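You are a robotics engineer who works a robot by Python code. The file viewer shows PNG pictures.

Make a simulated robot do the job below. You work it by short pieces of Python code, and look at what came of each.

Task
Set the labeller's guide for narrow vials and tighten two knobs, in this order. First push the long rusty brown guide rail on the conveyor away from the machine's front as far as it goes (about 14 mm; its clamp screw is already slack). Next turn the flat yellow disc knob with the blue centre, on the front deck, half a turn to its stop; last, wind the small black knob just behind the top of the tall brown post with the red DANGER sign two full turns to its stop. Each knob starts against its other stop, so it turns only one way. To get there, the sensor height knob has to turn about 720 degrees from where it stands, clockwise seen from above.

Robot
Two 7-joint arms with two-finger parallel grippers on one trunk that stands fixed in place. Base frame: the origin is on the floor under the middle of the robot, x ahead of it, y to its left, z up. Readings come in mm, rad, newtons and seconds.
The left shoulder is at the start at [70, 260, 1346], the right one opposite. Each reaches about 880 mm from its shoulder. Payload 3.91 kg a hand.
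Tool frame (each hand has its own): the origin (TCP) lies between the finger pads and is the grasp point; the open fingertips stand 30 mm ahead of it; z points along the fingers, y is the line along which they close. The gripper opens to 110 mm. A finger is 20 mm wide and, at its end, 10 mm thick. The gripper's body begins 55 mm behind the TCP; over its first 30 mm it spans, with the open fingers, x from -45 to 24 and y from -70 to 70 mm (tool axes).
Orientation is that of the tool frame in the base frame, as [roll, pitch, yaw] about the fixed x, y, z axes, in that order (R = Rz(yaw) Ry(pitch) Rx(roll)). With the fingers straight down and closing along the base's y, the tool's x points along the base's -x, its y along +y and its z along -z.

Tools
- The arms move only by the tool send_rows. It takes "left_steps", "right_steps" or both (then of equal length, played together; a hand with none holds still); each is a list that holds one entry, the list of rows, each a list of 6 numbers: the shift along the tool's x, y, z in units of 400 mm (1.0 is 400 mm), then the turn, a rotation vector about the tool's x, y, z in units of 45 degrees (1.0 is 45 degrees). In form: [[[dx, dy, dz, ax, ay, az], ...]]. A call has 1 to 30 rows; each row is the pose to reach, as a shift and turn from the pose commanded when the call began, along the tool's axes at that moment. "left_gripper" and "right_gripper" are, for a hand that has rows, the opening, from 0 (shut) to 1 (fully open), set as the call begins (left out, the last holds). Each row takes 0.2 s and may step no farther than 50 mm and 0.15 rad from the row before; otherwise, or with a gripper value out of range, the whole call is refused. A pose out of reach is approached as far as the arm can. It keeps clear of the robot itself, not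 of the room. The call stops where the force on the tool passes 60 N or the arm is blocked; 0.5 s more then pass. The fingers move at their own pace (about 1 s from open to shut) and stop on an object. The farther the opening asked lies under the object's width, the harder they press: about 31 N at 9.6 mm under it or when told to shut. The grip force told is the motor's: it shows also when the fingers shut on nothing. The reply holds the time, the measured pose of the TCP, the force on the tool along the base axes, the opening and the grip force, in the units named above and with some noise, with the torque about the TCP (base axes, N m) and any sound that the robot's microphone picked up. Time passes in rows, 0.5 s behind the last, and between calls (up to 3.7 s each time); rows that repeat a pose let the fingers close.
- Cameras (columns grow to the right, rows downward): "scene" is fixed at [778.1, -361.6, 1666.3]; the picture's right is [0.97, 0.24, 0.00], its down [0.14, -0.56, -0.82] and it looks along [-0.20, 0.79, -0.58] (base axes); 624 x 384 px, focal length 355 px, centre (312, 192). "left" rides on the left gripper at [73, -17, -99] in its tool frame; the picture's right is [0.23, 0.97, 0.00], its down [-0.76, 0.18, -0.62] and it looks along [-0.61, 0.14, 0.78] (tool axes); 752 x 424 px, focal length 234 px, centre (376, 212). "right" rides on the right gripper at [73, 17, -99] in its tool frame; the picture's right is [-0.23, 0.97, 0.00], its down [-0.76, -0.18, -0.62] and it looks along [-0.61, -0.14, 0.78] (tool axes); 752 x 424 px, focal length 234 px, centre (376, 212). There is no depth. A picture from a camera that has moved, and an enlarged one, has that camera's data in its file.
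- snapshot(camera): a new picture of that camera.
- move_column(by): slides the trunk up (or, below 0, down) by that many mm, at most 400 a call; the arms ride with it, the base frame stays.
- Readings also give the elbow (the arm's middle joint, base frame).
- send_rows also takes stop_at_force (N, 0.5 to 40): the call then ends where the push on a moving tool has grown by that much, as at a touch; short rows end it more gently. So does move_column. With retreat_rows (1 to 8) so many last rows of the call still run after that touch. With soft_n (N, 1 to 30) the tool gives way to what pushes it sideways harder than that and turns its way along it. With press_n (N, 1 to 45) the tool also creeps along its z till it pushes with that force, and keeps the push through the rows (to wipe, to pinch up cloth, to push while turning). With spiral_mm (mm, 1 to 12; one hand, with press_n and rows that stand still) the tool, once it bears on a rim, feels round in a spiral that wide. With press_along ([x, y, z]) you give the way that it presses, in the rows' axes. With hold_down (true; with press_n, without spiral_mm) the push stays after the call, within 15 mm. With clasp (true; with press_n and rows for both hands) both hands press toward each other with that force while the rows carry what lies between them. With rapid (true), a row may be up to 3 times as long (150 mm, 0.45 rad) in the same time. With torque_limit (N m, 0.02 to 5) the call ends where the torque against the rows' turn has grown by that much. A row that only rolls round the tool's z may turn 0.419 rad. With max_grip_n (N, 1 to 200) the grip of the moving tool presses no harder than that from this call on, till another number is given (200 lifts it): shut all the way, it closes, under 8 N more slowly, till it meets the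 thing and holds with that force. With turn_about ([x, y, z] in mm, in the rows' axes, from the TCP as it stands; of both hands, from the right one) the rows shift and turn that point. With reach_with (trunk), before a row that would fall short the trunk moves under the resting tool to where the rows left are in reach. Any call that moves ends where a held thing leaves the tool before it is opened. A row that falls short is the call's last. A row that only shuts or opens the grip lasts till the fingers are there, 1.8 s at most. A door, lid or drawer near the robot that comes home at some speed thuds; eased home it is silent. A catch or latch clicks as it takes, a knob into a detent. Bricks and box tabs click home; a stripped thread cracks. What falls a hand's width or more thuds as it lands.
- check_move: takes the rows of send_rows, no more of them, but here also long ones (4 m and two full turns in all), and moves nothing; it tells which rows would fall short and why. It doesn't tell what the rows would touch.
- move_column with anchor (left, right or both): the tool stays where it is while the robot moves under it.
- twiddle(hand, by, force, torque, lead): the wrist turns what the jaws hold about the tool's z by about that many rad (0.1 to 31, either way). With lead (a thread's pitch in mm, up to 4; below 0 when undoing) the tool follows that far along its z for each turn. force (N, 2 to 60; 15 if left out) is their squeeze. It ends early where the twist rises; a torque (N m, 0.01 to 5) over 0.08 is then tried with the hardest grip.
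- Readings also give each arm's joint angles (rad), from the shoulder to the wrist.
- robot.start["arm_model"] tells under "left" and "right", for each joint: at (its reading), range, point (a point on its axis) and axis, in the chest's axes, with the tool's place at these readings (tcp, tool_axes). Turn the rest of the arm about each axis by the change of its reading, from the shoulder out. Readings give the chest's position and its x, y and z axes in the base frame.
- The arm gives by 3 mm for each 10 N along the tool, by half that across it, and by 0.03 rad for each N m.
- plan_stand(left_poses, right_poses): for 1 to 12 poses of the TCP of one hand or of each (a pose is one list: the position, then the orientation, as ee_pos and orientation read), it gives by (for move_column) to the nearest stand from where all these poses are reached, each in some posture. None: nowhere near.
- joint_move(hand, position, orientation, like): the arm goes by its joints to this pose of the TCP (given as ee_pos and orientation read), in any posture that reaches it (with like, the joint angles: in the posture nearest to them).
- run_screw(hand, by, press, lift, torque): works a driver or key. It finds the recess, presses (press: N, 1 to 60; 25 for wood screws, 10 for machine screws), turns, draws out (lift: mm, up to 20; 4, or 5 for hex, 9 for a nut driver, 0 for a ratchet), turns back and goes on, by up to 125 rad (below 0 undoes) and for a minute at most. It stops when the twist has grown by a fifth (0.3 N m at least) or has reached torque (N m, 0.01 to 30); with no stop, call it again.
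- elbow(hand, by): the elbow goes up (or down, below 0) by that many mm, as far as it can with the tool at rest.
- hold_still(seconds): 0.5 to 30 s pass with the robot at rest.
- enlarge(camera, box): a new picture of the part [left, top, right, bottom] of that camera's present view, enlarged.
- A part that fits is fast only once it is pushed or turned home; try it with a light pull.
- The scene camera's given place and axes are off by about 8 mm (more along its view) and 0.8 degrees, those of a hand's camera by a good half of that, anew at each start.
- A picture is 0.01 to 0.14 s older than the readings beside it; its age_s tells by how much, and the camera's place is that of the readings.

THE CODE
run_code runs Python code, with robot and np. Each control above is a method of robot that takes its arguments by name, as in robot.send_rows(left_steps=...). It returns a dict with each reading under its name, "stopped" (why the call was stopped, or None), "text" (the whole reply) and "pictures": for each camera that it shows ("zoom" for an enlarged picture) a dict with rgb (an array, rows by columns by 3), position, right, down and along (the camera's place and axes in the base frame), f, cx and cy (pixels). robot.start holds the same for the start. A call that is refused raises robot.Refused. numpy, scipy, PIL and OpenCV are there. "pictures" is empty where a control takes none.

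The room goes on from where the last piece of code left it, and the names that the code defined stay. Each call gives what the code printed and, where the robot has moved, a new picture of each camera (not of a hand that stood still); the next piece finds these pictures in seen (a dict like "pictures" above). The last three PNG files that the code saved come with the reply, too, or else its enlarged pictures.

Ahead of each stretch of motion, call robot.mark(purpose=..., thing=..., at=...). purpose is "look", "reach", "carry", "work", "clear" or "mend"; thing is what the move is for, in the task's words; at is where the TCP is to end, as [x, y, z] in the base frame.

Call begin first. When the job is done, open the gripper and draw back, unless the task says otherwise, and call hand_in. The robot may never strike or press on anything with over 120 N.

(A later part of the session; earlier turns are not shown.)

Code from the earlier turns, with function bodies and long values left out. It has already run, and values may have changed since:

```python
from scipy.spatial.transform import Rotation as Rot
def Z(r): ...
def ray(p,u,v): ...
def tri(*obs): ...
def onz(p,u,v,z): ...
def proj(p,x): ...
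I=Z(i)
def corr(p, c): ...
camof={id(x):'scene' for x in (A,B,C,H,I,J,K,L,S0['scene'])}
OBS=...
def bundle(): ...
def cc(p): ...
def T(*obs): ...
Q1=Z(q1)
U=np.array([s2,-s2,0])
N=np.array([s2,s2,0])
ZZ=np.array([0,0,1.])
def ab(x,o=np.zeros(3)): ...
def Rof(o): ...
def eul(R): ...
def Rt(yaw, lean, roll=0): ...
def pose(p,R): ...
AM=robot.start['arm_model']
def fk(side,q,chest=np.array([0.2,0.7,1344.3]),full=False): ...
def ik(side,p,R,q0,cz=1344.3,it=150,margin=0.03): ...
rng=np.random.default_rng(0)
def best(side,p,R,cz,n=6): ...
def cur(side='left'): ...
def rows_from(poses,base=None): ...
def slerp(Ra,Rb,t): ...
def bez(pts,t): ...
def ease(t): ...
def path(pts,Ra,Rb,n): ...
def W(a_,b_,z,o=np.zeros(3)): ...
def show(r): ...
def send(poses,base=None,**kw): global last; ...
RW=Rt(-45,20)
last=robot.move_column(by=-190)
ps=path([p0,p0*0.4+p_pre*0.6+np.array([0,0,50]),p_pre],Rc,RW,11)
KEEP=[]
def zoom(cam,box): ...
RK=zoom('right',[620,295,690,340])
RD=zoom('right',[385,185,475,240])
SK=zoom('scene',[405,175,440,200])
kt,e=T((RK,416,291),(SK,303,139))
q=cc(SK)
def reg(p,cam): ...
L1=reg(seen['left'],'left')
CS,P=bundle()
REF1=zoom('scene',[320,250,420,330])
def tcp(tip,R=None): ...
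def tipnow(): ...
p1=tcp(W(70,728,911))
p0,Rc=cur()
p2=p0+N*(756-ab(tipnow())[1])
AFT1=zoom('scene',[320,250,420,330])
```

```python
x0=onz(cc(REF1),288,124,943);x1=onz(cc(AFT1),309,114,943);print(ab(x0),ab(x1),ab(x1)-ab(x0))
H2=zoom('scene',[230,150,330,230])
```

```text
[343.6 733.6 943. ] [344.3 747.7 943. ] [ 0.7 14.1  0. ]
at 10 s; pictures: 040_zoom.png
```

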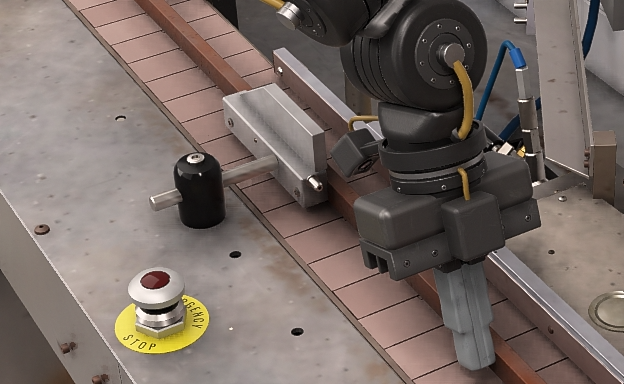

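```python
p0,Rc=cur()
r=send([(p0+N*1,Rc),(p0+N*2,Rc)]);print(ab(tipnow()))
AFT2=zoom('scene',[320,250,420,330])
DC=P['disc'].copy()
def onplane(p,u,v,x0,nrm):
    o,d=ray(cc(p),u,v);return o+d*((x0-o)@nrm)/(d@nrm)
c1=[(236,256),(200,278),(175,310),(155,345),(135,383)]
c2=np.array([(333,307),(290,304),(250,292),(200,276),(150,258),(80,232),(30,222),(0,230)],float)
c2=np.array([c2[i]+(c2[i+1]-c2[i])*t for i in range(len(c2)-1) for t in np.linspace(0,1,20)])
for uv in c1:
    rs=[T((Q1,*uv),(RD,*w)) for w in c2];b_=min(rs,key=lambda z:z[1][0]);print('cable',ab(b_[0],DC),b_[1])
def dtip(phi,z,r=35): return W(r*np.cos(np.radians(phi))+7,r*np.sin(np.radians(phi)),z,DC)
p0,Rc=cur();cmd=(p0+N*8,RW)
pd=tcp(dtip(252,935))
ps=path([cmd[0],cmd[0]-N*40+ZZ*40,cmd[0]*.5+pd*.5+ZZ*50-N*20,pd-U*40+ZZ*30,pd],RW,RW,14)
print(robot.check_move(left_steps=[rows_from(ps+[(tcp(dtip(f,908)),RW) for f in (252,220,190,160,130)],cmd)])['text'])
q=np.array(last['left_joint angles'])
for p_,R_ in ps+[(tcp(dtip(f,908)),RW) for f in (252,190,130)]:
    q,e,pts=ik('left',p_,R_,q,1155.5);print(ab(p_+30*R_[:,2]),round(e,1),pts[3].round(),pts[4].round(),pts[5].round())
print(fk('right',last['right_joint angles'],np.array([0,0,1155.5]),True)[2].round())
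```

```text
stopped None
time: 10.3
left_ee_pos: [572.1, 488.3, 940.3]
left_orientation: [-3.125, 0.349, 2.359]
left_contact_force: [-12.5, -14.3, -1.5]
left_ft_torque: [-0.31, 0.19, 0.06]
left_grip_width: 0.0
left_grip_force: 22.6
left_joint angles: [-0.895, 2.257, 0.387, 1.513, -0.578, 0.518, 1.484]
left_elbow: [283.1, 547.8, 1285.9]
left joints allow a turn about the tool's z of: [4.887, -1.745]
trunk travel left (down, up): [-666.0, 274.0]
chest position: [-2.7, -1.7, 1155.5]
[ 69.5 749.3 912.1]
cable [ 28.3  -3.3 932.3] [0.4, 0.4]
cable [ 30.5 -20.4 938.2] [0.1, 0.1]
cable [ 34.5 -33.8 936.5] [0.0, 0.0]
cable [ 39.2 -45.2 932.8] [0.1, 0.1]
cable [ 44.1 -56.6 928. ] [0.2, 0.2]
left hand would fall short: row 8, 9, 10, 11, 12, 13, 14, 15, 16, 17, 18, 19 (row 8: joint 1, 2 at its end (1 is at the shoulder); short by 5.0 mm and 0.0 rad; another posture of the arm reaches the last pose; with reach_with the robot looks for a place from which the rows are in reach)
[ 71.5 750.6 918.8] 0.1 [ 279.  546. 1294.] [ 487.  521. 1190.] [ 528.  533. 1126.]
[ 79.8 740.  926.8] 0.0 [ 278.  544. 1301.] [ 486.  510. 1199.] [ 526.  520. 1134.]
[ 96.8 726.1 935.4] 0.0 [ 281.  537. 1308.] [ 487.  490. 1207.] [ 529.  498. 1142.]
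[123.5 708.8 943.7] 0.0 [ 291.  525. 1315.] [ 493.  462. 1216.] [ 535.  467. 1150.]
[159.4 688.9 951. ] 0.0 [ 308.  506. 1322.] [ 504.  426. 1223.] [ 547.  428. 1158.]
[202.2 667.2 956.5] 0.0 [ 329.  479. 1327.] [ 518.  383. 1228.] [ 561.  382. 1163.]
[248.6 645.  959.8] 0.1 [ 354.  458. 1313.] [ 537.  337. 1232.] [ 579.  333. 1167.]
[295.1 623.8 960.8] 12.9 [ 371.  454. 1283.] [ 545.  307. 1233.] [ 584.  297. 1166.]
[338.2 604.9 959.4] 41.6 [ 371.  454. 1283.] [ 536.  299. 1227.] [ 576.  280. 1162.]
[375.2 589.5 956.1] 68.6 [ 371.  455. 1282.] [ 530.  295. 1220.] [ 570.  270. 1158.]
[404.5 578.3 951.2] 91.6 [ 371.  455. 1282.] [ 527.  293. 1215.] [ 566.  264. 1155.]
[425.8 571.4 945.6] 109.4 [ 371.  455. 1281.] [ 524.  293. 1210.] [ 564.  261. 1151.]
[439.7 568.  939.9] 123.9 [ 371.  456. 1280.] [ 533.  307. 1199.] [ 575.  273. 1144.]
[447.8 567.2 935. ] 131.3 [ 371.  456. 1279.] [ 531.  307. 1195.] [ 573.  272. 1140.]
[447.8 567.2 908. ] 139.6 [ 371.  457. 1278.] [ 525.  312. 1177.] [ 564.  275. 1121.]
[424.1 594.4 908. ] 120.4 [ 371.  458. 1277.] [ 533.  321. 1178.] [ 575.  289. 1121.]
[436.1 627.3 908. ] 130.8 [ 371.  458. 1276.] [ 542.  333. 1176.] [ 587.  302. 1120.]
[[  70. -188. 1156.]
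 [  70. -260. 1155.]
 [ 118. -239. 1256.]
 [ 245. -164. 1479.]
 [ 383.   23. 1454.]
 [ 455.   33. 1429.]
 [ 455.   33. 1374.]]
at 10 s; pictures: scene, 042_zoom.png
```

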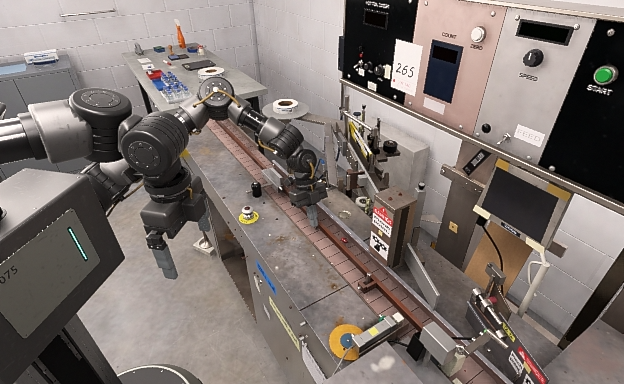

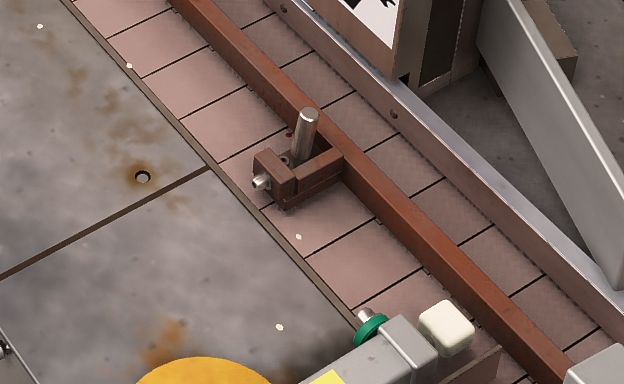

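```python
qR=np.array(last['left_joint angles']);CZ=1155.5;CH=np.array([.2,.7,CZ])
def sols(p,R,n=40,side='left',cz=CZ):
    rg=np.array(AM[side]['range']);out=[]
    for i in range(n):
        q0=rng.uniform(rg[:,0],rg[:,1]);q0[0]=rng.uniform(.8,2.2);q0[1]=rng.uniform(-.2,.8)
        q,e,pts=ik(side,p,R,q0,cz,100)
        if e<.5: out.append((q,pts))
    return sorted(out,key=lambda z:z[0][2])
def sim(qa,qb,n=30):
    ps_=np.array([fk('left',qa+(qb-qa)*t,CH)[0] for t in np.linspace(0,1,n)])
    d=ps_[-1]-ps_[0];t=np.clip((ps_-ps_[0])@d/(d@d+1e-9),0,1)
    return np.linalg.norm(ps_-ps_[0]-np.outer(t,d),axis=1).max(),min(ps_[0,2],ps_[-1,2])-ps_[:,2].min(),ps_
qS,e,_=ik('left',[450,500,1080],RW,qR,CZ);print(qS,e)
print('disc')
for q,pts in sols(tcp(dtip(252,935)),RW): print(q.round(2),pts[3].round(),np.round(sim(qS,q)[:2]))
print('knob')
KT=P['ktop'].copy()
for q,pts in sols(KT,Rt(12,80)): print(q.round(2),pts[3].round(),np.round(sim(qS,q)[:2]))
print('right disc')
for yaw,lean,roll in [(28,40,0),(28,40,28),(15,40,15),(0,45,0)]:
    q=np.array(last['right_joint angles']);R=Rt(yaw,lean,roll);pr,Rr=cur('right')
    for p_,R_ in path([pr,tcp(dtip(252,935),R)],Rr,R,10)+[(tcp(dtip(f,910),R),R) for f in (252,190,130)]:
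        q,e,pts=ik('right',p_,R_,q,CZ)
    print(yaw,lean,roll,q.round(2),round(e,1))
```

```text
[-0.18   2.112  0.18   1.867 -0.976  0.581  1.437] 0.013688123104460135
disc
[ 1.96  0.07 -2.38  1.12 -0.61  0.53  2.09] [ 430.  267. 1277.] [203. 138.]
[ 1.87  0.12 -2.14  1.05 -0.87  0.44  1.9 ] [ 437.  279. 1252.] [206. 137.]
[ 1.72  0.14 -1.71  0.9  -1.21  0.19  1.61] [ 445.  283. 1208.] [217. 138.]
[ 1.65  0.13 -1.5   0.83 -1.34  0.03  1.49] [ 448.  279. 1188.] [225. 138.]
[ 1.59  0.11 -1.3   0.76 -1.43 -0.13  1.4 ] [ 449.  274. 1172.] [231. 137.]
[ 1.59  0.11 -1.28  0.76 -1.44 -0.15  1.39] [ 449.  274. 1171.] [232. 137.]
[ 1.22 -0.23 -0.37  0.75  1.44 -1.98 -1.75] [ 424.  163. 1058.] [338.  84.]
[ 1.11 -0.21 -0.3   1.    1.01 -1.96 -1.36] [ 413.  174. 1017.] [314.  71.]
[ 1.02 -0.25 -0.06  1.17  0.31 -1.92 -0.83] [398. 167. 989.] [295.  67.]
[ 1.01 -0.27  0.03  1.18  0.08 -1.91 -0.67] [396. 162. 987.] [290.  68.]
[ 1.01 -0.28  0.09  1.18 -0.06 -1.91 -0.57] [395. 159. 988.] [288.  69.]
[ 1.01 -0.28  0.1   1.18 -0.08 -1.91 -0.56] [395. 159. 988.] [288.  69.]
[ 1.01 -0.29  0.15  1.18 -0.2  -1.91 -0.47] [395. 157. 989.] [286.  70.]
[ 1.23 -0.28  0.61  0.75 -1.44 -1.98  0.52] [ 426.  174. 1056.] [286.  97.]
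knob
[ 1.96  0.49 -2.44  0.97 -0.2  -0.39  2.4 ] [ 396.  421. 1265.] [293. 261.]
[ 1.94  0.51 -2.36  0.97 -0.21 -0.4   2.34] [ 396.  427. 1258.] [284. 250.]
[ 1.85  0.58 -2.07  0.97 -0.25 -0.44  2.1 ] [ 393.  445. 1231.] [255. 206.]
[ 1.71  0.63 -1.73  0.96 -0.28 -0.5   1.83] [ 392.  457. 1197.] [232. 160.]
[ 1.6   0.64 -1.47  0.96 -0.29 -0.54  1.62] [ 393.  460. 1170.] [220. 128.]
[ 1.56  0.63 -1.36  0.96 -0.29 -0.56  1.53] [ 393.  460. 1157.] [216. 114.]
[ 1.54  0.63 -1.33  0.96 -0.29 -0.56  1.51] [ 393.  459. 1155.] [215. 111.]
[ 1.42  0.6  -1.02  0.96 -0.27 -0.62  1.25] [ 396.  452. 1121.] [206.  75.]
[ 1.41  0.59 -1.    0.96 -0.27 -0.62  1.23] [ 396.  451. 1119.] [206.  73.]
[ 1.36  0.57 -0.87  0.97 -0.26 -0.65  1.1 ] [ 398.  444. 1104.] [203.  57.]
[ 1.34  0.56 -0.83  0.97 -0.25 -0.65  1.07] [ 399.  442. 1100.] [202.  52.]
[ 1.29  0.52 -0.68  0.97 -0.23 -0.68  0.92] [ 402.  431. 1085.] [201.  35.]
[ 1.28  0.51 -0.65  0.97 -0.22 -0.68  0.89] [ 402.  429. 1082.] [201.  32.]
[ 1.27  0.5  -0.62  0.97 -0.21 -0.69  0.86] [ 403.  427. 1079.] [201.  29.]
[ 1.2   0.39 -0.34  0.98 -0.14 -0.73  0.54] [ 410.  396. 1054.] [204.   0.]
[ 1.19  0.39 -0.32  0.98 -0.14 -0.73  0.52] [ 410.  394. 1053.] [204.   0.]
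[ 1.16  0.19  0.08  0.98  0.01 -0.75 -0.01] [ 423.  333. 1037.] [233.   0.]
[ 1.21  0.02  0.41  0.98  0.13 -0.73 -0.45] [ 434.  281. 1049.] [280.   0.]
[ 1.23 -0.01  0.48  0.98  0.15 -0.72 -0.54] [ 436.  272. 1054.] [292.   0.]
[ 1.32 -0.12  0.77  0.97  0.23 -0.68 -0.9 ] [ 442.  238. 1083.] [346.   0.]
[ 1.34 -0.13  0.82  0.97  0.24 -0.67 -0.95] [ 443.  234. 1088.] [355.   0.]
[ 1.34 -0.13  0.82  0.97  0.24 -0.67 -0.96] [ 443.  233. 1089.] [356.   0.]
[ 1.51 -0.21  1.25  0.96  0.29 -0.58 -1.42] [ 446.  209. 1143.] [431.   0.]
[ 1.56 -0.22  1.38  0.96  0.29 -0.55 -1.54] [ 446.  207. 1159.] [451.   0.]
[ 1.7  -0.22  1.71  0.96  0.28 -0.48 -1.86] [ 443.  209. 1201.] [507.   2.]
[ 1.79 -0.19  1.92  0.97  0.25 -0.44 -2.05] [ 441.  217. 1226.] [543.  26.]
[ 1.94 -0.08  2.39  0.97  0.17 -0.37 -2.49] [ 431.  252. 1273.] [624. 102.]
[ 1.96 -0.06  2.45  0.97  0.15 -0.36 -2.56] [ 429.  259. 1278.] [634. 114.]
right disc
28 40 0 [ 1.98 -0.37 -2.54  1.21 -0.41 -0.09 -2.97] 93.1
28 40 28 [ 1.85 -0.37 -2.54  0.91 -0.39  0.15 -2.97] 13.7
15 40 15 [ 1.88 -0.37 -2.54  1.   -0.43  0.06 -2.97] 31.5
0 45 0 [ 1.89 -0.37 -2.44  1.1  -0.61 -0.15 -2.97] 57.9
at 10 s; pictures: none, as the robot has not moved
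```

```python
RDk=Rt(-45,27)
pd=tcp(dtip(252,935),RDk);pR=cur()[0]
qDs=[q for q,_ in sols(pd,RDk,20) if q[2]<-1];print(np.array(qDs).round(2))
res=[]
import time;t0=time.time()
while time.time()-t0<25:
    S=rng.uniform([400,400,985],[560,560,1120]);E_=rng.uniform([480,130,975],[700,500,1080])
    lS=rng.uniform(20,45);lE=rng.uniform(25,45)
    qS,e,_=ik('left',S,Rt(-45,lS),qR,CZ,40)
    if e>.5:continue
    q3=rng.uniform(-2.3,-1.0)
    qE,e,_=ik('left',E_,Rt(-45,lE),[1.6-(q3+1.4)*.4,.5,q3,1.4,-1.1,0,-q3],CZ,40)
    if e>.5:continue
    dv,sk,pp=sim(qS,qE,14)
    if dv>175 or sk>35 or pp[:,2].min()<1000:continue
    Ls=np.linalg.norm(S-pR)+np.linalg.norm(np.diff(pp,axis=0),axis=1).sum()+np.linalg.norm(E_-pd)
    res.append((Ls,S,lS,E_,lE,qS,qE,dv,sk,pp))
res.sort(key=lambda z:z[0]);print(len(res))
for z in res[:8]: print(round(z[0]),z[1].round(),round(z[2]),z[3].round(),round(z[4]),z[5].round(2),z[6].round(2),round(z[7]),round(z[8]))
print(res[0][9].round())
```

```text
[[ 2.01  0.12 -2.51  1.28 -0.34  0.4   2.24]
 [ 1.82  0.25 -1.97  1.19 -0.86  0.24  1.86]
 [ 1.76  0.26 -1.84  1.16 -0.97  0.18  1.79]
 [ 1.74  0.26 -1.79  1.15 -1.01  0.15  1.76]
 [ 1.68  0.27 -1.64  1.12 -1.11  0.07  1.68]]
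199
666 [ 457.  461. 1025.] 44 [ 504.  287. 1045.] 34 [ 0.04  1.54  0.25  2.01 -1.1   0.32  1.36] [ 2.19  1.05 -1.99  2.18 -0.94  0.11  1.98] 33 22
667 [ 419.  443. 1017.] 33 [ 522.  336. 1057.] 41 [ 0.09  1.7   0.12  2.17 -1.08  0.29  1.53] [ 1.85  1.22 -1.53  2.07 -1.07  0.15  1.75] 26 11
669 [ 438.  439. 1035.] 40 [ 545.  281. 1045.] 42 [ 0.09  1.62  0.2   2.13 -1.1   0.31  1.5 ] [ 2.18  1.04 -2.1   2.08 -0.72  0.07  1.89] 37 29
672 [ 422.  478. 1045.] 43 [ 500.  392. 1002.] 44 [-0.02  1.41  0.59  2.03 -1.44  0.34  1.33] [ 1.18  1.38 -0.95  2.05 -1.05  0.13  1.5 ] 2 0
673 [ 455.  488. 1056.] 41 [ 510.  437. 1065.] 38 [ 0.15  1.65  0.14  1.92 -1.1   0.43  1.34] [ 1.6   1.32 -1.14  1.85 -1.36  0.28  1.42] 21 18
677 [ 480.  490. 1049.] 43 [ 481.  316. 1061.] 37 [-0.09  1.74  0.22  1.87 -0.9   0.46  1.35] [ 1.47  1.15 -0.9   2.22 -1.44  0.13  1.91] 36 28
678 [ 480.  456. 1067.] 45 [ 487.  261. 1029.] 42 [-0.11  1.74  0.29  1.96 -0.87  0.42  1.47] [ 1.65  1.13 -1.35  2.31 -1.1  -0.07  2.  ] 42 19
679 [ 419.  425. 1024.] 44 [ 552.  283. 1024.] 43 [ 0.07  1.36  0.46  2.22 -1.36  0.25  1.5 ] [ 2.05  1.07 -2.01  2.07 -0.71  0.02  1.82] 39 10
[[ 457.  461. 1025.]
 [ 461.  448. 1017.]
 [ 466.  431. 1010.]
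 [ 472.  410. 1006.]
 [ 479.  387. 1004.]
 [ 485.  363. 1004.]
 [ 491.  339. 1006.]
 [ 495.  317. 1009.]
 [ 498.  298. 1013.]
 [ 500.  284. 1018.]
 [ 501.  275. 1023.]
 [ 502.  272. 1029.]
 [ 503.  276. 1036.]
 [ 503.  287. 1045.]]
at 10 s; pictures: none, as the robot has not moved
```

```python
S=np.array([472,458,1022.]);RS=Rt(-45,40)
cmd=(cur()[0]+N*8.3,RW)
ps=path([cmd[0],cmd[0]-N*45+ZZ*15,S],RW,RS,6)
ck=robot.check_move(left_steps=[rows_from(ps,cmd)])['text'];print(ck)
if 'every row' in ck:
    robot.mark(purpose='clear',thing='long rusty brown guide rail',at=S.tolist())
    r=send(ps,cmd)
    qS=np.array(last['left_joint angles'])
    res=[];t0=time.time()
    while time.time()-t0<15:
        E_=rng.uniform([500,100,975],[700,400,1060]);lE=rng.uniform(27,42);q3=rng.uniform(-2.2,-1.4)
        qE,e,_=ik('left',E_,Rt(-45,lE),[1.6-(q3+1.4)*.4,.5,q3,1.4,-1.1,0,-q3],CZ,40)
        if e>.5:continue
        dv,sk,pp=sim(qS,qE,14)
        if dv>100 or sk>35 or pp[:,2].min()<980:continue
        Ls=np.linalg.norm(np.diff(pp,axis=0),axis=1).sum()+np.linalg.norm(E_-pd)
        res.append((Ls,E_,lE,qE,dv,sk,pp))
    res.sort(key=lambda z:z[0]);print(len(res))
    for z in res[:8]: print(round(z[0]),z[1].round(),round(z[2]),z[3].round(2),round(z[4]),round(z[5]),z[6][:,2].min().round())
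```

```text
every row is in reach
stopped None
time: 11.9
left_ee_pos: [471.9, 455.9, 1022.1]
left_orientation: [3.138, 0.703, 2.361]
left_contact_force: [0.8, 0.5, 1.0]
left_ft_torque: [-0.01, 0.01, 0.02]
left_grip_width: 0.0
left_grip_force: 22.5
left_joint angles: [-0.185, 1.737, 0.264, 2.002, -0.86, 0.333, 1.449]
left_elbow: [111.6, 632.9, 1219.4]
left joints allow a turn about the tool's z of: [4.538, -1.571]
trunk travel left (down, up): [-666.0, 274.0]
chest position: [0.7, 0.9, 1155.6]
147
481 [502. 377. 998.] 41 [ 1.56  1.36 -1.39  2.07 -1.01  0.11  1.57] 29 12 986.0
482 [ 517.  367. 1012.] 41 [ 1.51  1.29 -1.26  2.04 -1.09  0.11  1.6 ] 28 21 991.0
482 [ 519.  354. 1022.] 41 [ 1.66  1.28 -1.42  2.06 -1.05  0.11  1.65] 29 28 994.0
483 [ 503.  348. 1003.] 41 [ 1.81  1.31 -1.68  2.13 -0.92  0.07  1.67] 31 18 984.0
484 [ 506.  364. 1036.] 40 [ 1.61  1.3  -1.28  2.08 -1.14  0.14  1.66] 22 18 1004.0
486 [ 537.  351. 1016.] 42 [ 1.74  1.24 -1.56  2.   -0.97  0.11  1.63] 34 29 986.0
486 [ 501.  369. 1036.] 41 [ 1.79  1.33 -1.51  2.09 -1.07  0.16  1.66] 23 18 1004.0
486 [ 514.  317. 1021.] 41 [ 1.82  1.22 -1.62  2.14 -0.96  0.04  1.78] 33 32 989.0
at 12 s; pictures: scene, left
```

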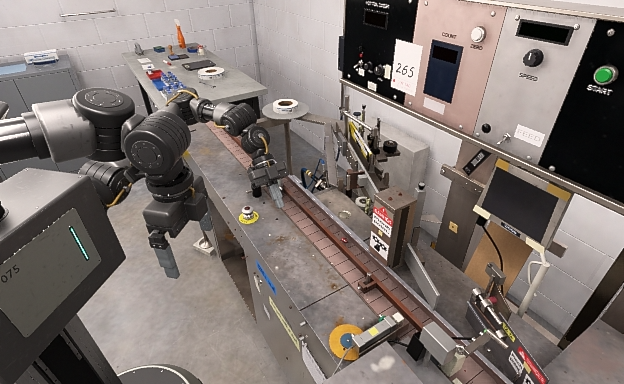

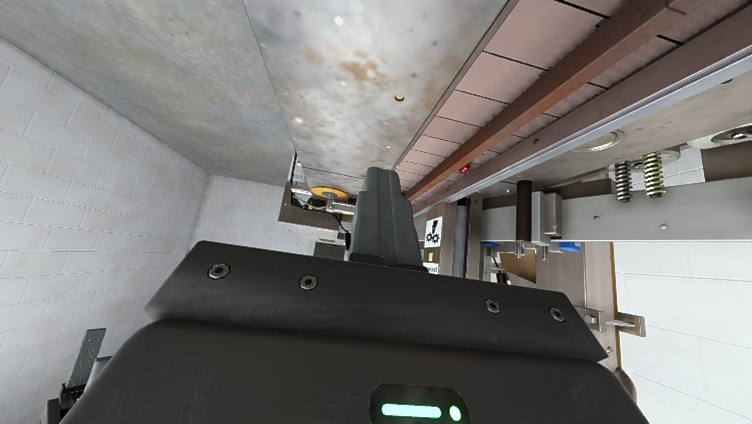

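```python
E_=np.array([530,355,1025.]);RE=Rt(-45,40)
qE,e,_=ik('left',E_,RE,[1.8,1.25,-1.6,2.0,-.97,.11,1.65],CZ);print(qE,e)
dv,sk,pp=sim(qS,qE,10);print(dv,sk)
for t in np.linspace(0,1,6):
    p_,R_=fk('left',qS+(qE-qS)*t,CH);print(p_.round(),(p_+R_@[73,-17,-99]).round())
if dv<60 and sk<40:
    robot.mark(purpose='reach',thing='flat yellow disc knob',at=pd.tolist())
    last=robot.joint_move(hand='left',position=E_.tolist(),orientation=eul(RE).tolist(),like=qE.tolist());show(last)
    p0,Rc=cur()
    ps=path([p0,p0*.4+pd*.6+ZZ*25,pd],Rc,RDk,11)
    print(robot.check_move(left_steps=[rows_from(ps+[(tcp(dtip(f,908),RDk),RDk) for f in (252,220,190,160,125)])])['text'])
```

```text
[ 1.813  1.243 -1.603  2.015 -1.01   0.135  1.651] 0.0004398793501744107
33.19657865833018 32.21321118333367
[ 471.  456. 1022.] [ 374.  528. 1051.]
[ 466.  467. 1008.] [ 362.  531. 1031.]
[475. 448. 994.] [ 370.  510. 1013.]
[494. 410. 991.] [ 391.  477. 1009.]
[ 514.  373. 1002.] [ 415.  445. 1023.]
[ 530.  355. 1025.] [ 433.  428. 1054.]
stopped None
time: 16.2
left_ee_pos: [530.4, 355.7, 1024.4]
left_orientation: [3.141, 0.694, 2.36]
left_contact_force: [0.1, -0.4, 0.3]
left_ft_torque: [0.01, -0.01, 0.01]
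left_grip_width: 0.0
left_grip_force: 22.3
left_joint angles: [1.761, 1.241, -1.527, 2.012, -1.045, 0.131, 1.648]
left_elbow: [216.6, 608.5, 1183.1]
trunk travel left (down, up): [-666.0, 274.0]
chest position: [-0.4, 0.6, 1154.3]
every row is in reach
at 16 s; pictures: scene, left
```

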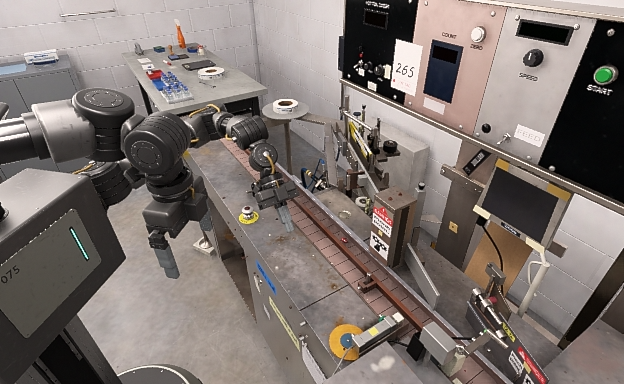

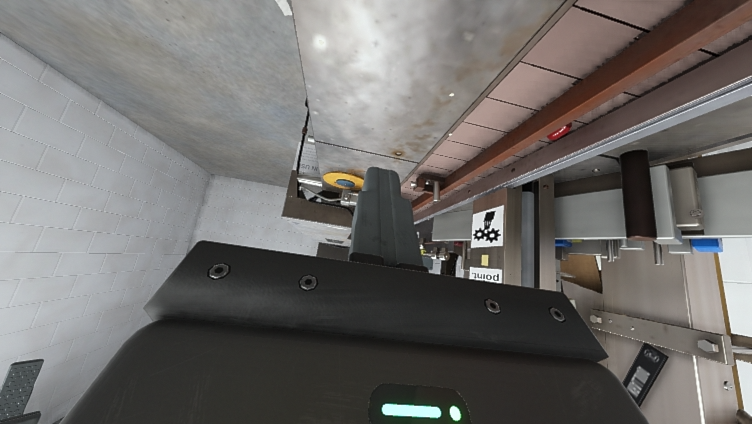

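```python
L2=reg(seen['left'],'left');print(proj(cc(L2),KT))
r=send(ps);print(ab(tipnow(),DC))
LD=zoom('left',[300,90,520,230])
SD=zoom('scene',[310,290,410,370])
```

```text
[550.217 360.574]
stopped None
time: 19.0
left_ee_pos: [706.7, 91.9, 963.5]
left_orientation: [-3.138, 0.476, 2.355]
left_contact_force: [-0.2, 0.1, 0.3]
left_ft_torque: [0.01, 0.01, 0.02]
left_grip_width: 0.0
left_grip_force: 23.0
left_joint angles: [1.696, 0.267, -1.674, 1.133, -1.082, 0.093, 1.703]
left_elbow: [440.8, 330.5, 1198.6]
left joints allow a turn about the tool's z of: [5.236, -1.571]
trunk travel left (down, up): [-666.0, 274.0]
chest position: [-0.2, 0.6, 1156.1]
[ -3.1 -35.9 936.8]
at 19 s; pictures: scene, left, 052_zoom.png, 053_zoom.png
```

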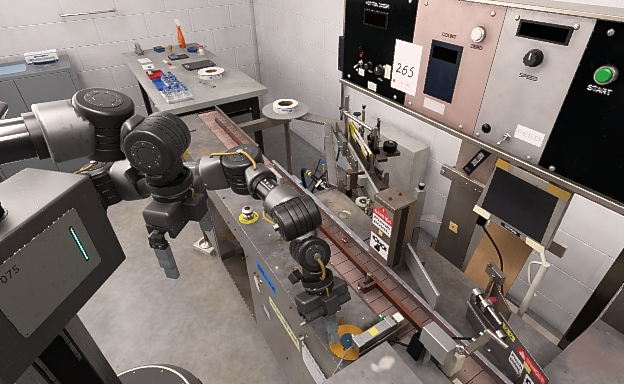

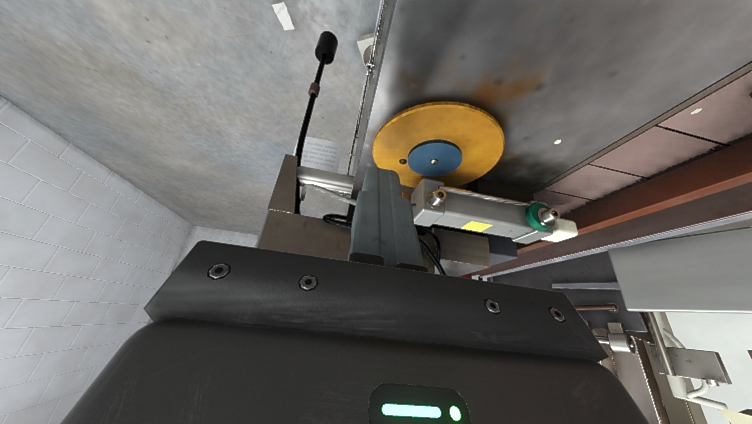

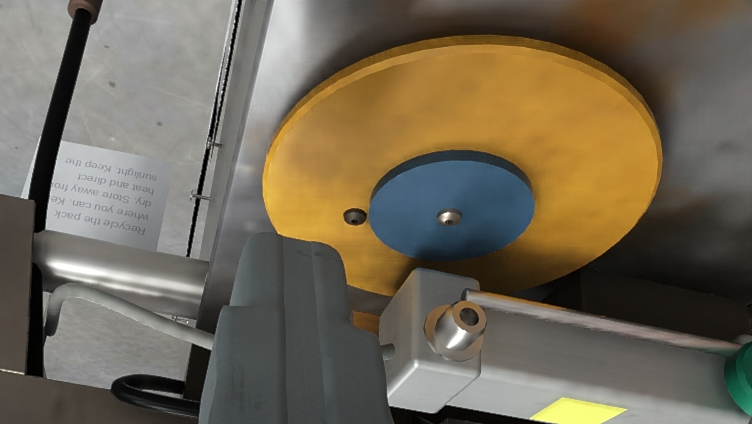

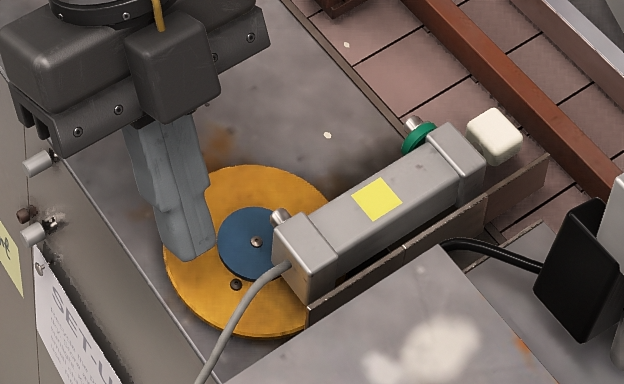

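```python
print(T((LD,449,217),(SD,256,242)),ab(onz(cc(LD),449,217,909.3),DC),ab(onz(cc(LD),354,216,905.8),DC))
p0,Rc=cur()
pt=tcp(dtip(255,905,34),RDk)
robot.mark(purpose='reach',thing='flat yellow disc knob',at=(pt+3*ZZ).tolist())
r=send([(p0+(pt-p0)*t,Rc) for t in (.16,.32,.48,.62,.74,.82,.88,.94,1)],stop_at_force=5);print(ab(tipnow(),DC))
```

```text
(array([744.6, 106. , 908.9]), [0.5, 0.5]) [ -0.4   1.3 909.3] [ 11.  -18.6 905.8]
stopped stopped in row 9 (left hand): the force on the tool changed by as much as was asked; the commanded pose now lies on the row's line, as far along as the tool got
time: 21.4
left_ee_pos: [710.9, 93.3, 937.6]
left_orientation: [-3.138, 0.477, 2.355]
left_contact_force: [0.6, -0.1, 0.2]
left_ft_torque: [-0.01, 0.03, -0.01]
left_grip_width: 0.0
left_grip_force: 23.2
left_joint angles: [1.651, 0.267, -1.679, 1.121, -1.047, 0.068, 1.679]
left_elbow: [442.4, 331.5, 1183.2]
left joints allow a turn about the tool's z of: [5.236, -1.571]
trunk travel left (down, up): [-666.0, 274.0]
chest position: [-0.2, 0.4, 1156.0]
stopped in row 9 (left hand): the force on the tool changed by as much as was asked; the commanded pose now lies on the row's line, as far along as the tool got
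[ -1.1 -32.  910.9]
at 21 s; pictures: scene, left
```

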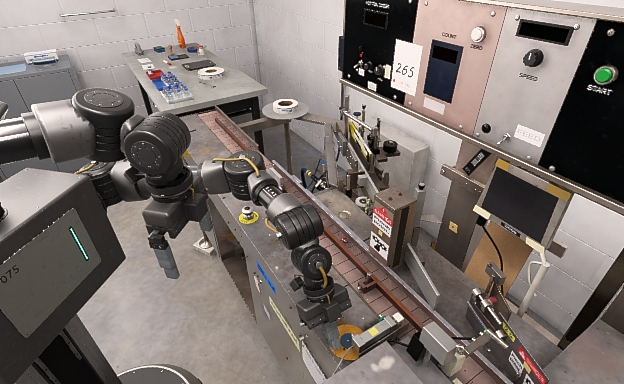

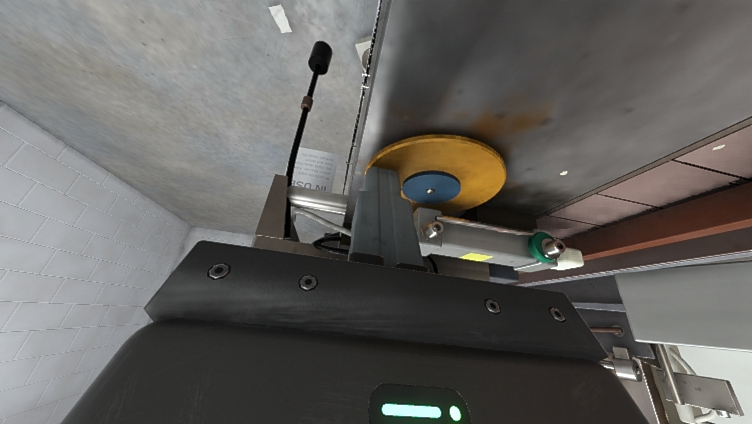

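```python
DC=DC+N*1.0
def arc(f0,f1,n,r=34,hold=3,press=10,**kw):
    p0,Rc=cur();d0=dtip(f0,0,r)
    ps=[(p0,Rc)]*hold+[(p0+dtip(f0+(f1-f0)*(i+1)/n,0,r)-d0,Rc) for i in range(n)]
    robot.mark(purpose='work',thing='flat yellow disc knob',at=ps[-1][0].tolist())
    r_=send(ps,press_n=press,press_along=(Rc.T@-ZZ).tolist(),**kw);print('tip',ab(tipnow(),DC),'F',ab(r_['left_contact_force']));return r_
r=arc(255,215,7)
SD=zoom('scene',[322,305,392,365]);LD=zoom('left',[330,110,530,230])
```

```text
stopped None
time: 23.8
left_ee_pos: [704.3, 115.2, 938.0]
left_orientation: [-3.14, 0.484, 2.354]
left_contact_force: [-0.5, -0.3, 9.5]
left_ft_torque: [-0.05, -0.03, 0.0]
left_grip_width: 0.0
left_grip_force: 22.5
left_joint angles: [1.644, 0.33, -1.667, 1.176, -1.045, 0.056, 1.665]
left_elbow: [437.1, 351.5, 1179.1]
left joints allow a turn about the tool's z of: [5.236, -1.571]
trunk travel left (down, up): [-666.0, 274.0]
chest position: [-2.0, -0.2, 1156.1]
tip [-21.1 -22.1 911.4] F [-0.1 -0.6  9.5]
at 24 s; pictures: scene, left, 058_zoom.png, 059_zoom.png
```

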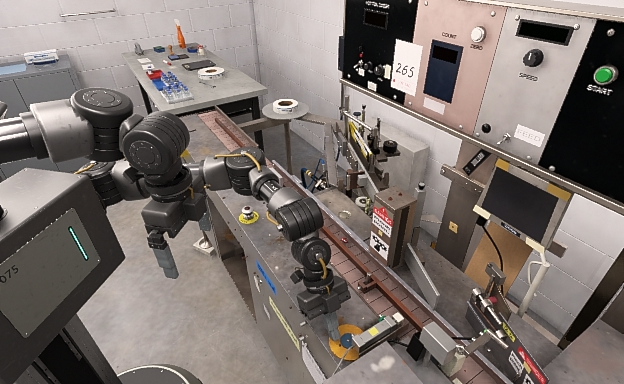

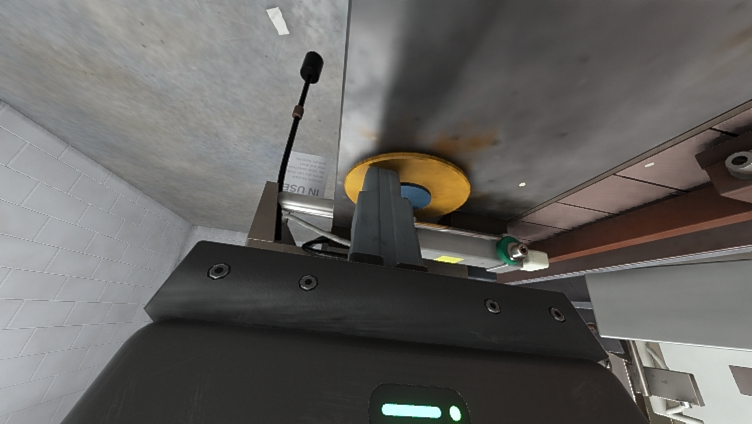

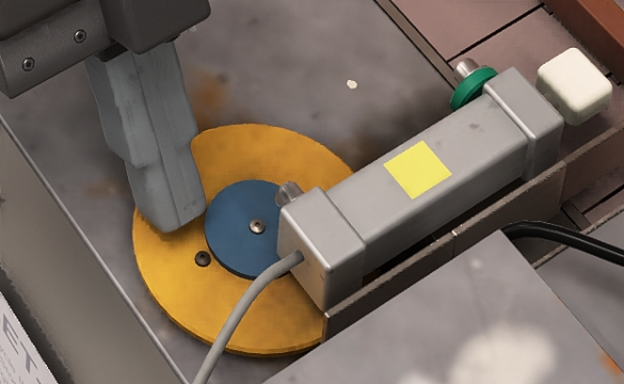

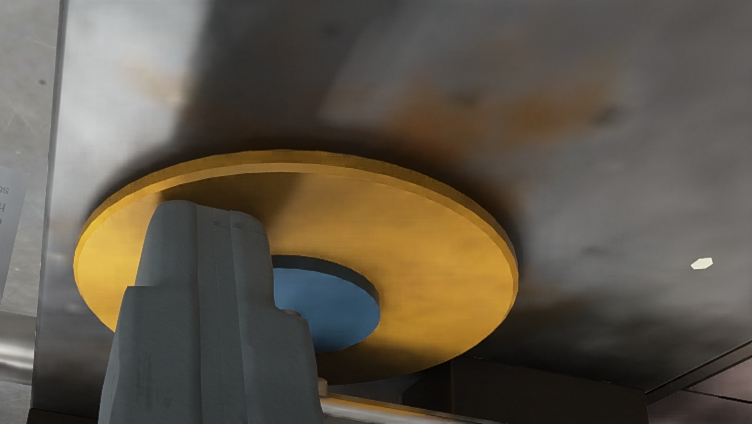

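```python
def dang(p,u,v):
    c=onz(cc(p),257,226,909.3);x=ab(onz(cc(p),u,v,905.8),c);return np.degrees(np.arctan2(x[1],x[0]))%360,np.hypot(*x[:2])
x=ab(P['dhole'],P['disc']);A0=np.degrees(np.arctan2(x[1],x[0]))%360
print(A0,dang(SD,203,258))
r=arc(215,135,10,hold=0)
SD=zoom('scene',[322,305,392,365])
```

```text
299.3991621933845 (np.float64(264.875076654021), np.float64(22.38950647066612))
stopped None
time: 26.2
left_ee_pos: [737.8, 145.5, 937.9]
left_orientation: [-3.141, 0.479, 2.356]
left_contact_force: [-1.6, 2.9, 11.6]
left_ft_torque: [0.05, 0.03, -0.01]
left_grip_width: 0.0
left_grip_force: 23.1
left_joint angles: [1.649, 0.293, -1.707, 0.955, -1.038, 0.173, 1.518]
left_elbow: [438.4, 340.6, 1180.9]
left joints allow a turn about the tool's z of: [5.061, -1.92]
trunk travel left (down, up): [-666.0, 274.0]
chest position: [-2.2, -0.0, 1156.2]
tip [-18.9  23.1 911.3] F [-3.2  0.9 11.6]
at 26 s; pictures: scene, left, 062_zoom.png
```

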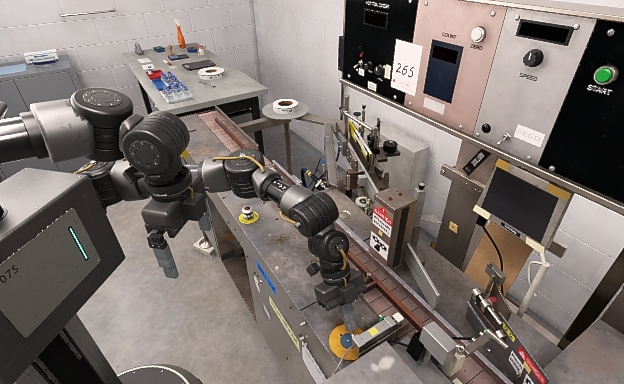

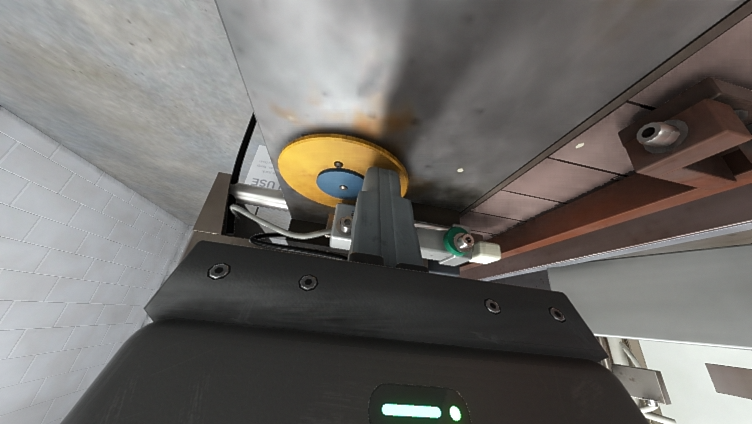

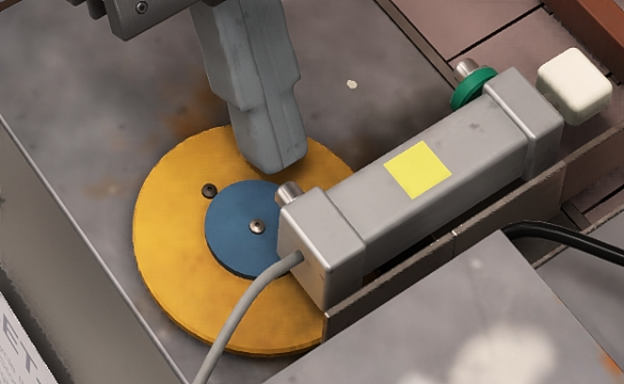

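```python
print('turned',A0-dang(SD,209,191)[0])
p0,Rc=cur()
p1=tcp(dtip(238,0,34),Rc);p1[2]=p0[2]+4
robot.mark(purpose='reach',thing='flat yellow disc knob',at=(p1-3*ZZ).tolist())
mid=lambda t,h:p0+(p1-p0)*t+ZZ*h
r=send([(mid(0,6),Rc),(mid(.04,12),Rc),(mid(.3,14),Rc),(mid(.7,12),Rc),(mid(.96,6),Rc),(p1,Rc)]);print(ab(tipnow(),DC))
r=arc(238,158,12)
SD=zoom('scene',[322,305,392,365])
```

```text
turned 106.51718440349927
stopped None
time: 27.7
left_ee_pos: [707.6, 102.6, 938.0]
left_orientation: [-3.139, 0.479, 2.356]
left_contact_force: [1.8, 0.1, 2.2]
left_ft_torque: [-0.01, -0.03, 0.0]
left_grip_width: 0.0
left_grip_force: 23.0
left_joint angles: [1.635, 0.293, -1.644, 1.14, -1.068, 0.044, 1.66]
left_elbow: [440.7, 339.7, 1179.2]
left joints allow a turn about the tool's z of: [5.236, -1.571]
trunk travel left (down, up): [-666.0, 274.0]
chest position: [0.3, 0.5, 1156.9]
[-10.  -28.7 911.4]
stopped None
time: 31.1
left_ee_pos: [726.1, 141.4, 937.2]
left_orientation: [-3.14, 0.481, 2.357]
left_contact_force: [-2.1, 0.6, 9.8]
left_ft_torque: [-0.01, 0.04, -0.02]
left_grip_width: 0.0
left_grip_force: 23.2
left_joint angles: [1.635, 0.321, -1.66, 1.037, -1.061, 0.113, 1.548]
left_elbow: [436.4, 350.1, 1174.8]
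left joints allow a turn about the tool's z of: [5.061, -1.745]
trunk travel left (down, up): [-666.0, 274.0]
chest position: [-1.8, 0.2, 1155.8]
tip [-24.3  11.9 910.6] F [-1.9 -1.1  9.8]
at 31 s; pictures: scene, left, 066_zoom.png
```

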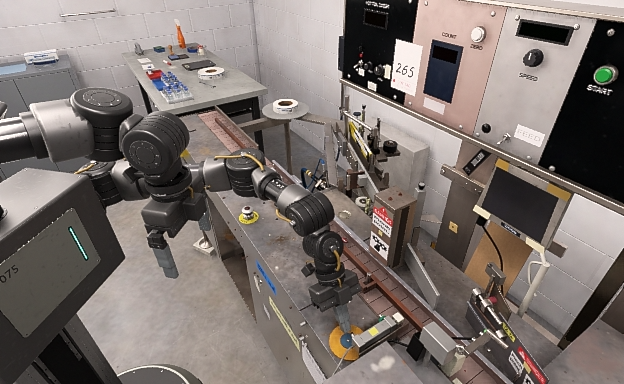

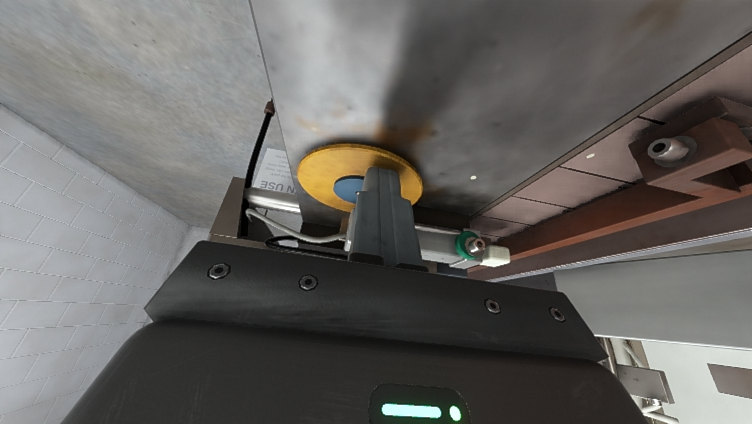

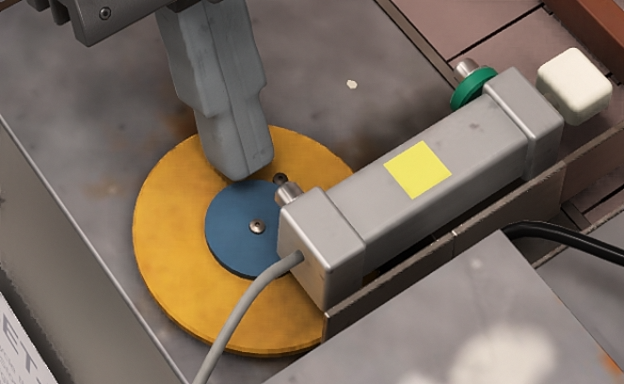

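```python
print('turned',A0-dang(SD,281,180)[0])
r=arc(158,140,5,hold=0)
SD2=zoom('scene',[322,305,392,365])
```

```text
turned 178.81993532089547
stopped None
time: 32.6
left_ee_pos: [733.5, 142.7, 937.4]
left_orientation: [-3.135, 0.476, 2.357]
left_contact_force: [-8.1, 0.7, 10.2]
left_ft_torque: [0.01, 0.15, -0.03]
left_grip_width: 0.0
left_grip_force: 22.8
left_joint angles: [1.639, 0.291, -1.676, 0.955, -1.065, 0.154, 1.51]
left_elbow: [440.5, 341.4, 1177.3]
left joints allow a turn about the tool's z of: [5.061, -2.094]
trunk travel left (down, up): [-666.0, 274.0]
chest position: [-3.4, 0.1, 1154.6]
tip [-20.1  17.9 910.7] F [-6.2 -5.2 10.2]
at 33 s; pictures: scene, left, 069_zoom.png
```

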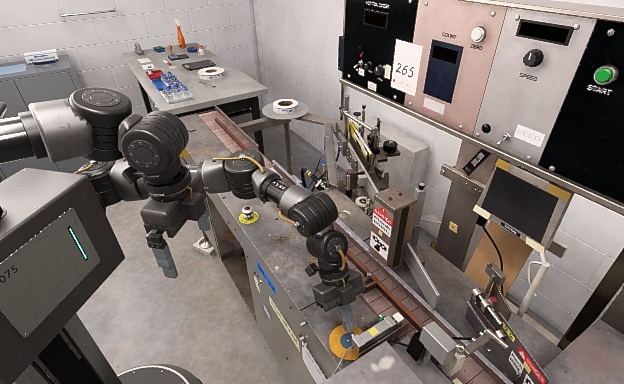

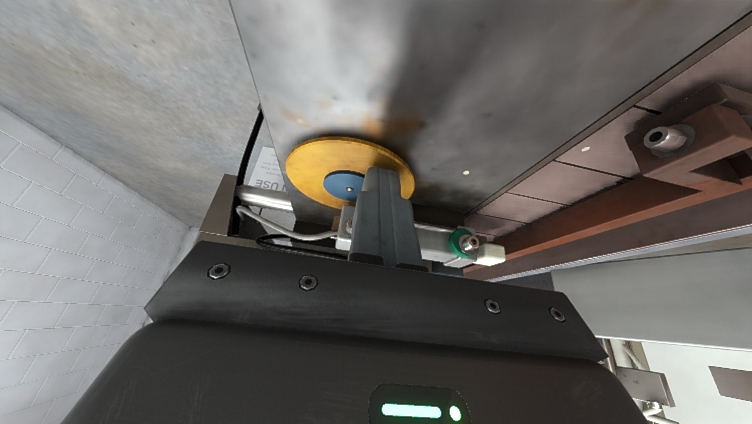

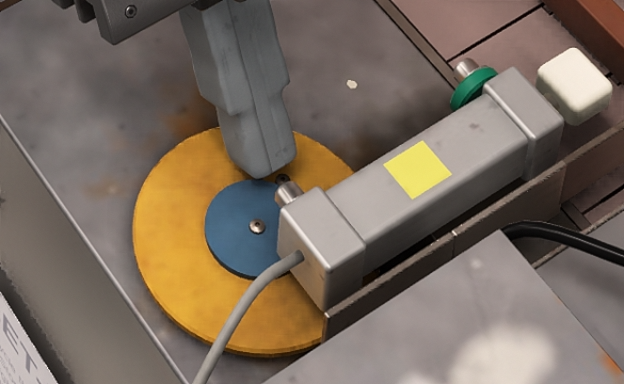

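```python
print('turned',A0-dang(SD2,283,181)[0])
HD=12;RK_=Rt(HD,61,180);HV=np.array([np.cos(np.radians(HD)),np.sin(np.radians(HD)),0]);LV=np.cross(ZZ,HV)
al=np.radians(29);ZT=1135+30*np.sin(al)+10*np.cos(al)
def kp(s,l=0,z=None): x=KT-HV*s+LV*l;x[2]=ZT if z is None else z;return x
ph=kp(35,0,ZT+32)
p0,Rc=cur();cmd=(p0+np.array([3,0,-3.]),RDk)
n=25;ps=[(cmd[0]+ZZ*7,RDk),(cmd[0]+ZZ*20-U*2,RDk)]
for i in range(n):
    t=ease((i+1)/n);tr=min(1,t*1.04)
    ps.append((bez([ps[1][0],[700,160,1110],[660,300,1260],[770,405,1235],ph],t),Rt(-45+(HD+45)*tr,27+34*tr,180*tr)))
def boxpts(x,y,z): return np.array([[a_,b_,c_] for a_ in np.linspace(*x,4) for b_ in np.linspace(*y,5) for c_ in np.linspace(*z,4)])
GP=np.vstack([boxpts((-10,10),(-30,30),(-55,30)),boxpts((-45,24),(-70,70),(-85,-55)),boxpts((-55,50),(-70,70),(-230,-85)),boxpts((45,105),(-50,15),(-135,-80))])
def clear(p_,R_):
    w=p_+GP@R_.T;m=np.c_[w@U,w@N,w[:,2]];o={}
    for nm,(lo,hi) in {'post':((262,808,890),(344,888,1137)),'panel':((-400,985,1255),(900,1300,1700)),'box':((528,470,880),(900,640,983)),'cyl':((455,595,900),(502,745,942))}.items():
        o[nm]=round(np.linalg.norm(np.maximum(0,np.maximum(np.array(lo)-m,m-np.array(hi))),axis=1).min())
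    o['rhand']=round(np.linalg.norm(np.maximum(0,np.maximum(np.array([350,-40,1205])-w,w-np.array([515,105,1500]))),axis=1).min())
    return o
for p_,R_ in ps[::2]: print(p_.round(),clear(p_,R_))
print(robot.check_move(left_steps=[rows_from(ps+[(kp(24),RK_),(kp(0),RK_)],cmd)])['text'])
print(max(np.linalg.norm(Rot.from_matrix(a_[1].T@b_[1]).as_rotvec()) for a_,b_ in zip(ps,ps[1:])),max(np.linalg.norm(a_[0]-b_[0]) for a_,b_ in zip(ps,ps[1:])))
```

```text
turned 180.82846364491786
[736. 143. 941.] {'post': 116, 'panel': 305, 'box': 86, 'cyl': 13, 'rhand': 131}
[732. 146. 968.] {'post': 116, 'panel': 305, 'box': 90, 'cyl': 17, 'rhand': 117}
[ 724.  154. 1004.] {'post': 113, 'panel': 303, 'box': 97, 'cyl': 49, 'rhand': 100}
[ 715.  169. 1046.] {'post': 107, 'panel': 297, 'box': 121, 'cyl': 92, 'rhand': 83}
[ 707.  192. 1091.] {'post': 103, 'panel': 286, 'box': 164, 'cyl': 141, 'rhand': 86}
[ 704.  224. 1135.] {'post': 97, 'panel': 266, 'box': 211, 'cyl': 188, 'rhand': 107}
[ 707.  260. 1171.] {'post': 98, 'panel': 231, 'box': 255, 'cyl': 231, 'rhand': 144}
[ 717.  299. 1199.] {'post': 80, 'panel': 198, 'box': 296, 'cyl': 265, 'rhand': 174}
[ 735.  335. 1214.] {'post': 50, 'panel': 171, 'box': 328, 'cyl': 288, 'rhand': 182}
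[ 758.  367. 1219.] {'post': 42, 'panel': 136, 'box': 347, 'cyl': 305, 'rhand': 192}
[ 783.  391. 1216.] {'post': 43, 'panel': 112, 'box': 355, 'cyl': 307, 'rhand': 203}
[ 807.  408. 1208.] {'post': 41, 'panel': 98, 'box': 342, 'cyl': 304, 'rhand': 214}
[ 827.  417. 1199.] {'post': 39, 'panel': 89, 'box': 331, 'cyl': 288, 'rhand': 223}
[ 842.  422. 1190.] {'post': 31, 'panel': 80, 'box': 327, 'cyl': 278, 'rhand': 234}
every row is in reach
0.13604544946034264 26.82184177729293
at 33 s; pictures: scene
```

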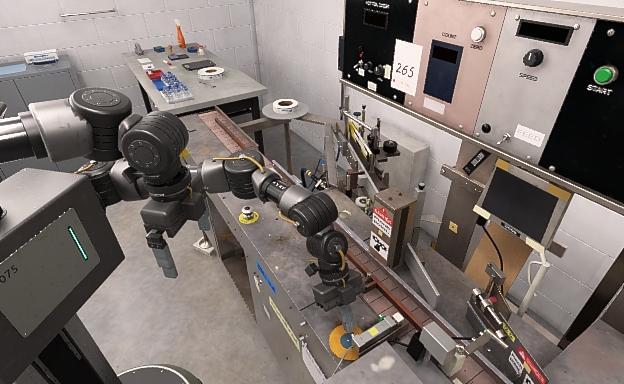

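```python
robot.mark(purpose='clear',thing='flat yellow disc knob',at=ps[1][0].tolist())
r=send(ps[:2],cmd);print(ps[1][0])
robot.mark(purpose='reach',thing='small black knob',at=ph.tolist())
r=send(ps[2:],left_gripper=27/110);print(ph,eul(RK_))
SK2=zoom('scene',[360,140,460,215]);LK=zoom('left',[320,110,460,200]);SD3=zoom('scene',[322,305,392,365])
```

```text
stopped None
time: 33.4
left_ee_pos: [735.5, 145.7, 951.4]
left_orientation: [-3.139, 0.479, 2.356]
left_contact_force: [-0.2, 0.0, 0.2]
left_ft_torque: [0.0, 0.01, -0.02]
left_grip_width: 0.0
left_grip_force: 23.2
left_joint angles: [1.663, 0.295, -1.665, 0.962, -1.087, 0.157, 1.513]
left_elbow: [439.7, 342.9, 1188.7]
left joints allow a turn about the tool's z of: [5.061, -1.745]
trunk travel left (down, up): [-666.0, 274.0]
chest position: [-0.9, 0.0, 1155.5]
[735.086 144.114 954.4  ]
stopped None
time: 38.8
left_ee_pos: [844.0, 420.8, 1189.8]
left_orientation: [-3.128, -1.064, 0.196]
left_contact_force: [-0.1, 0.3, 0.5]
left_ft_torque: [0.01, -0.01, -0.02]
left_grip_width: 27.2
left_grip_force: 0.0
left_joint angles: [2.053, 0.485, -2.15, 0.874, -0.7, -0.091, -0.888]
left_elbow: [384.7, 415.0, 1299.9]
left joints allow a turn about the tool's z of: [2.269, -6.283]
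trunk travel left (down, up): [-666.0, 274.0]
chest position: [0.2, 0.1, 1156.5]
[ 842.091  421.886 1190.29 ] [ 3.142 -1.065  0.209]
at 39 s; pictures: scene, right, left, 075_zoom.png, 076_zoom.png, 077_zoom.png
```

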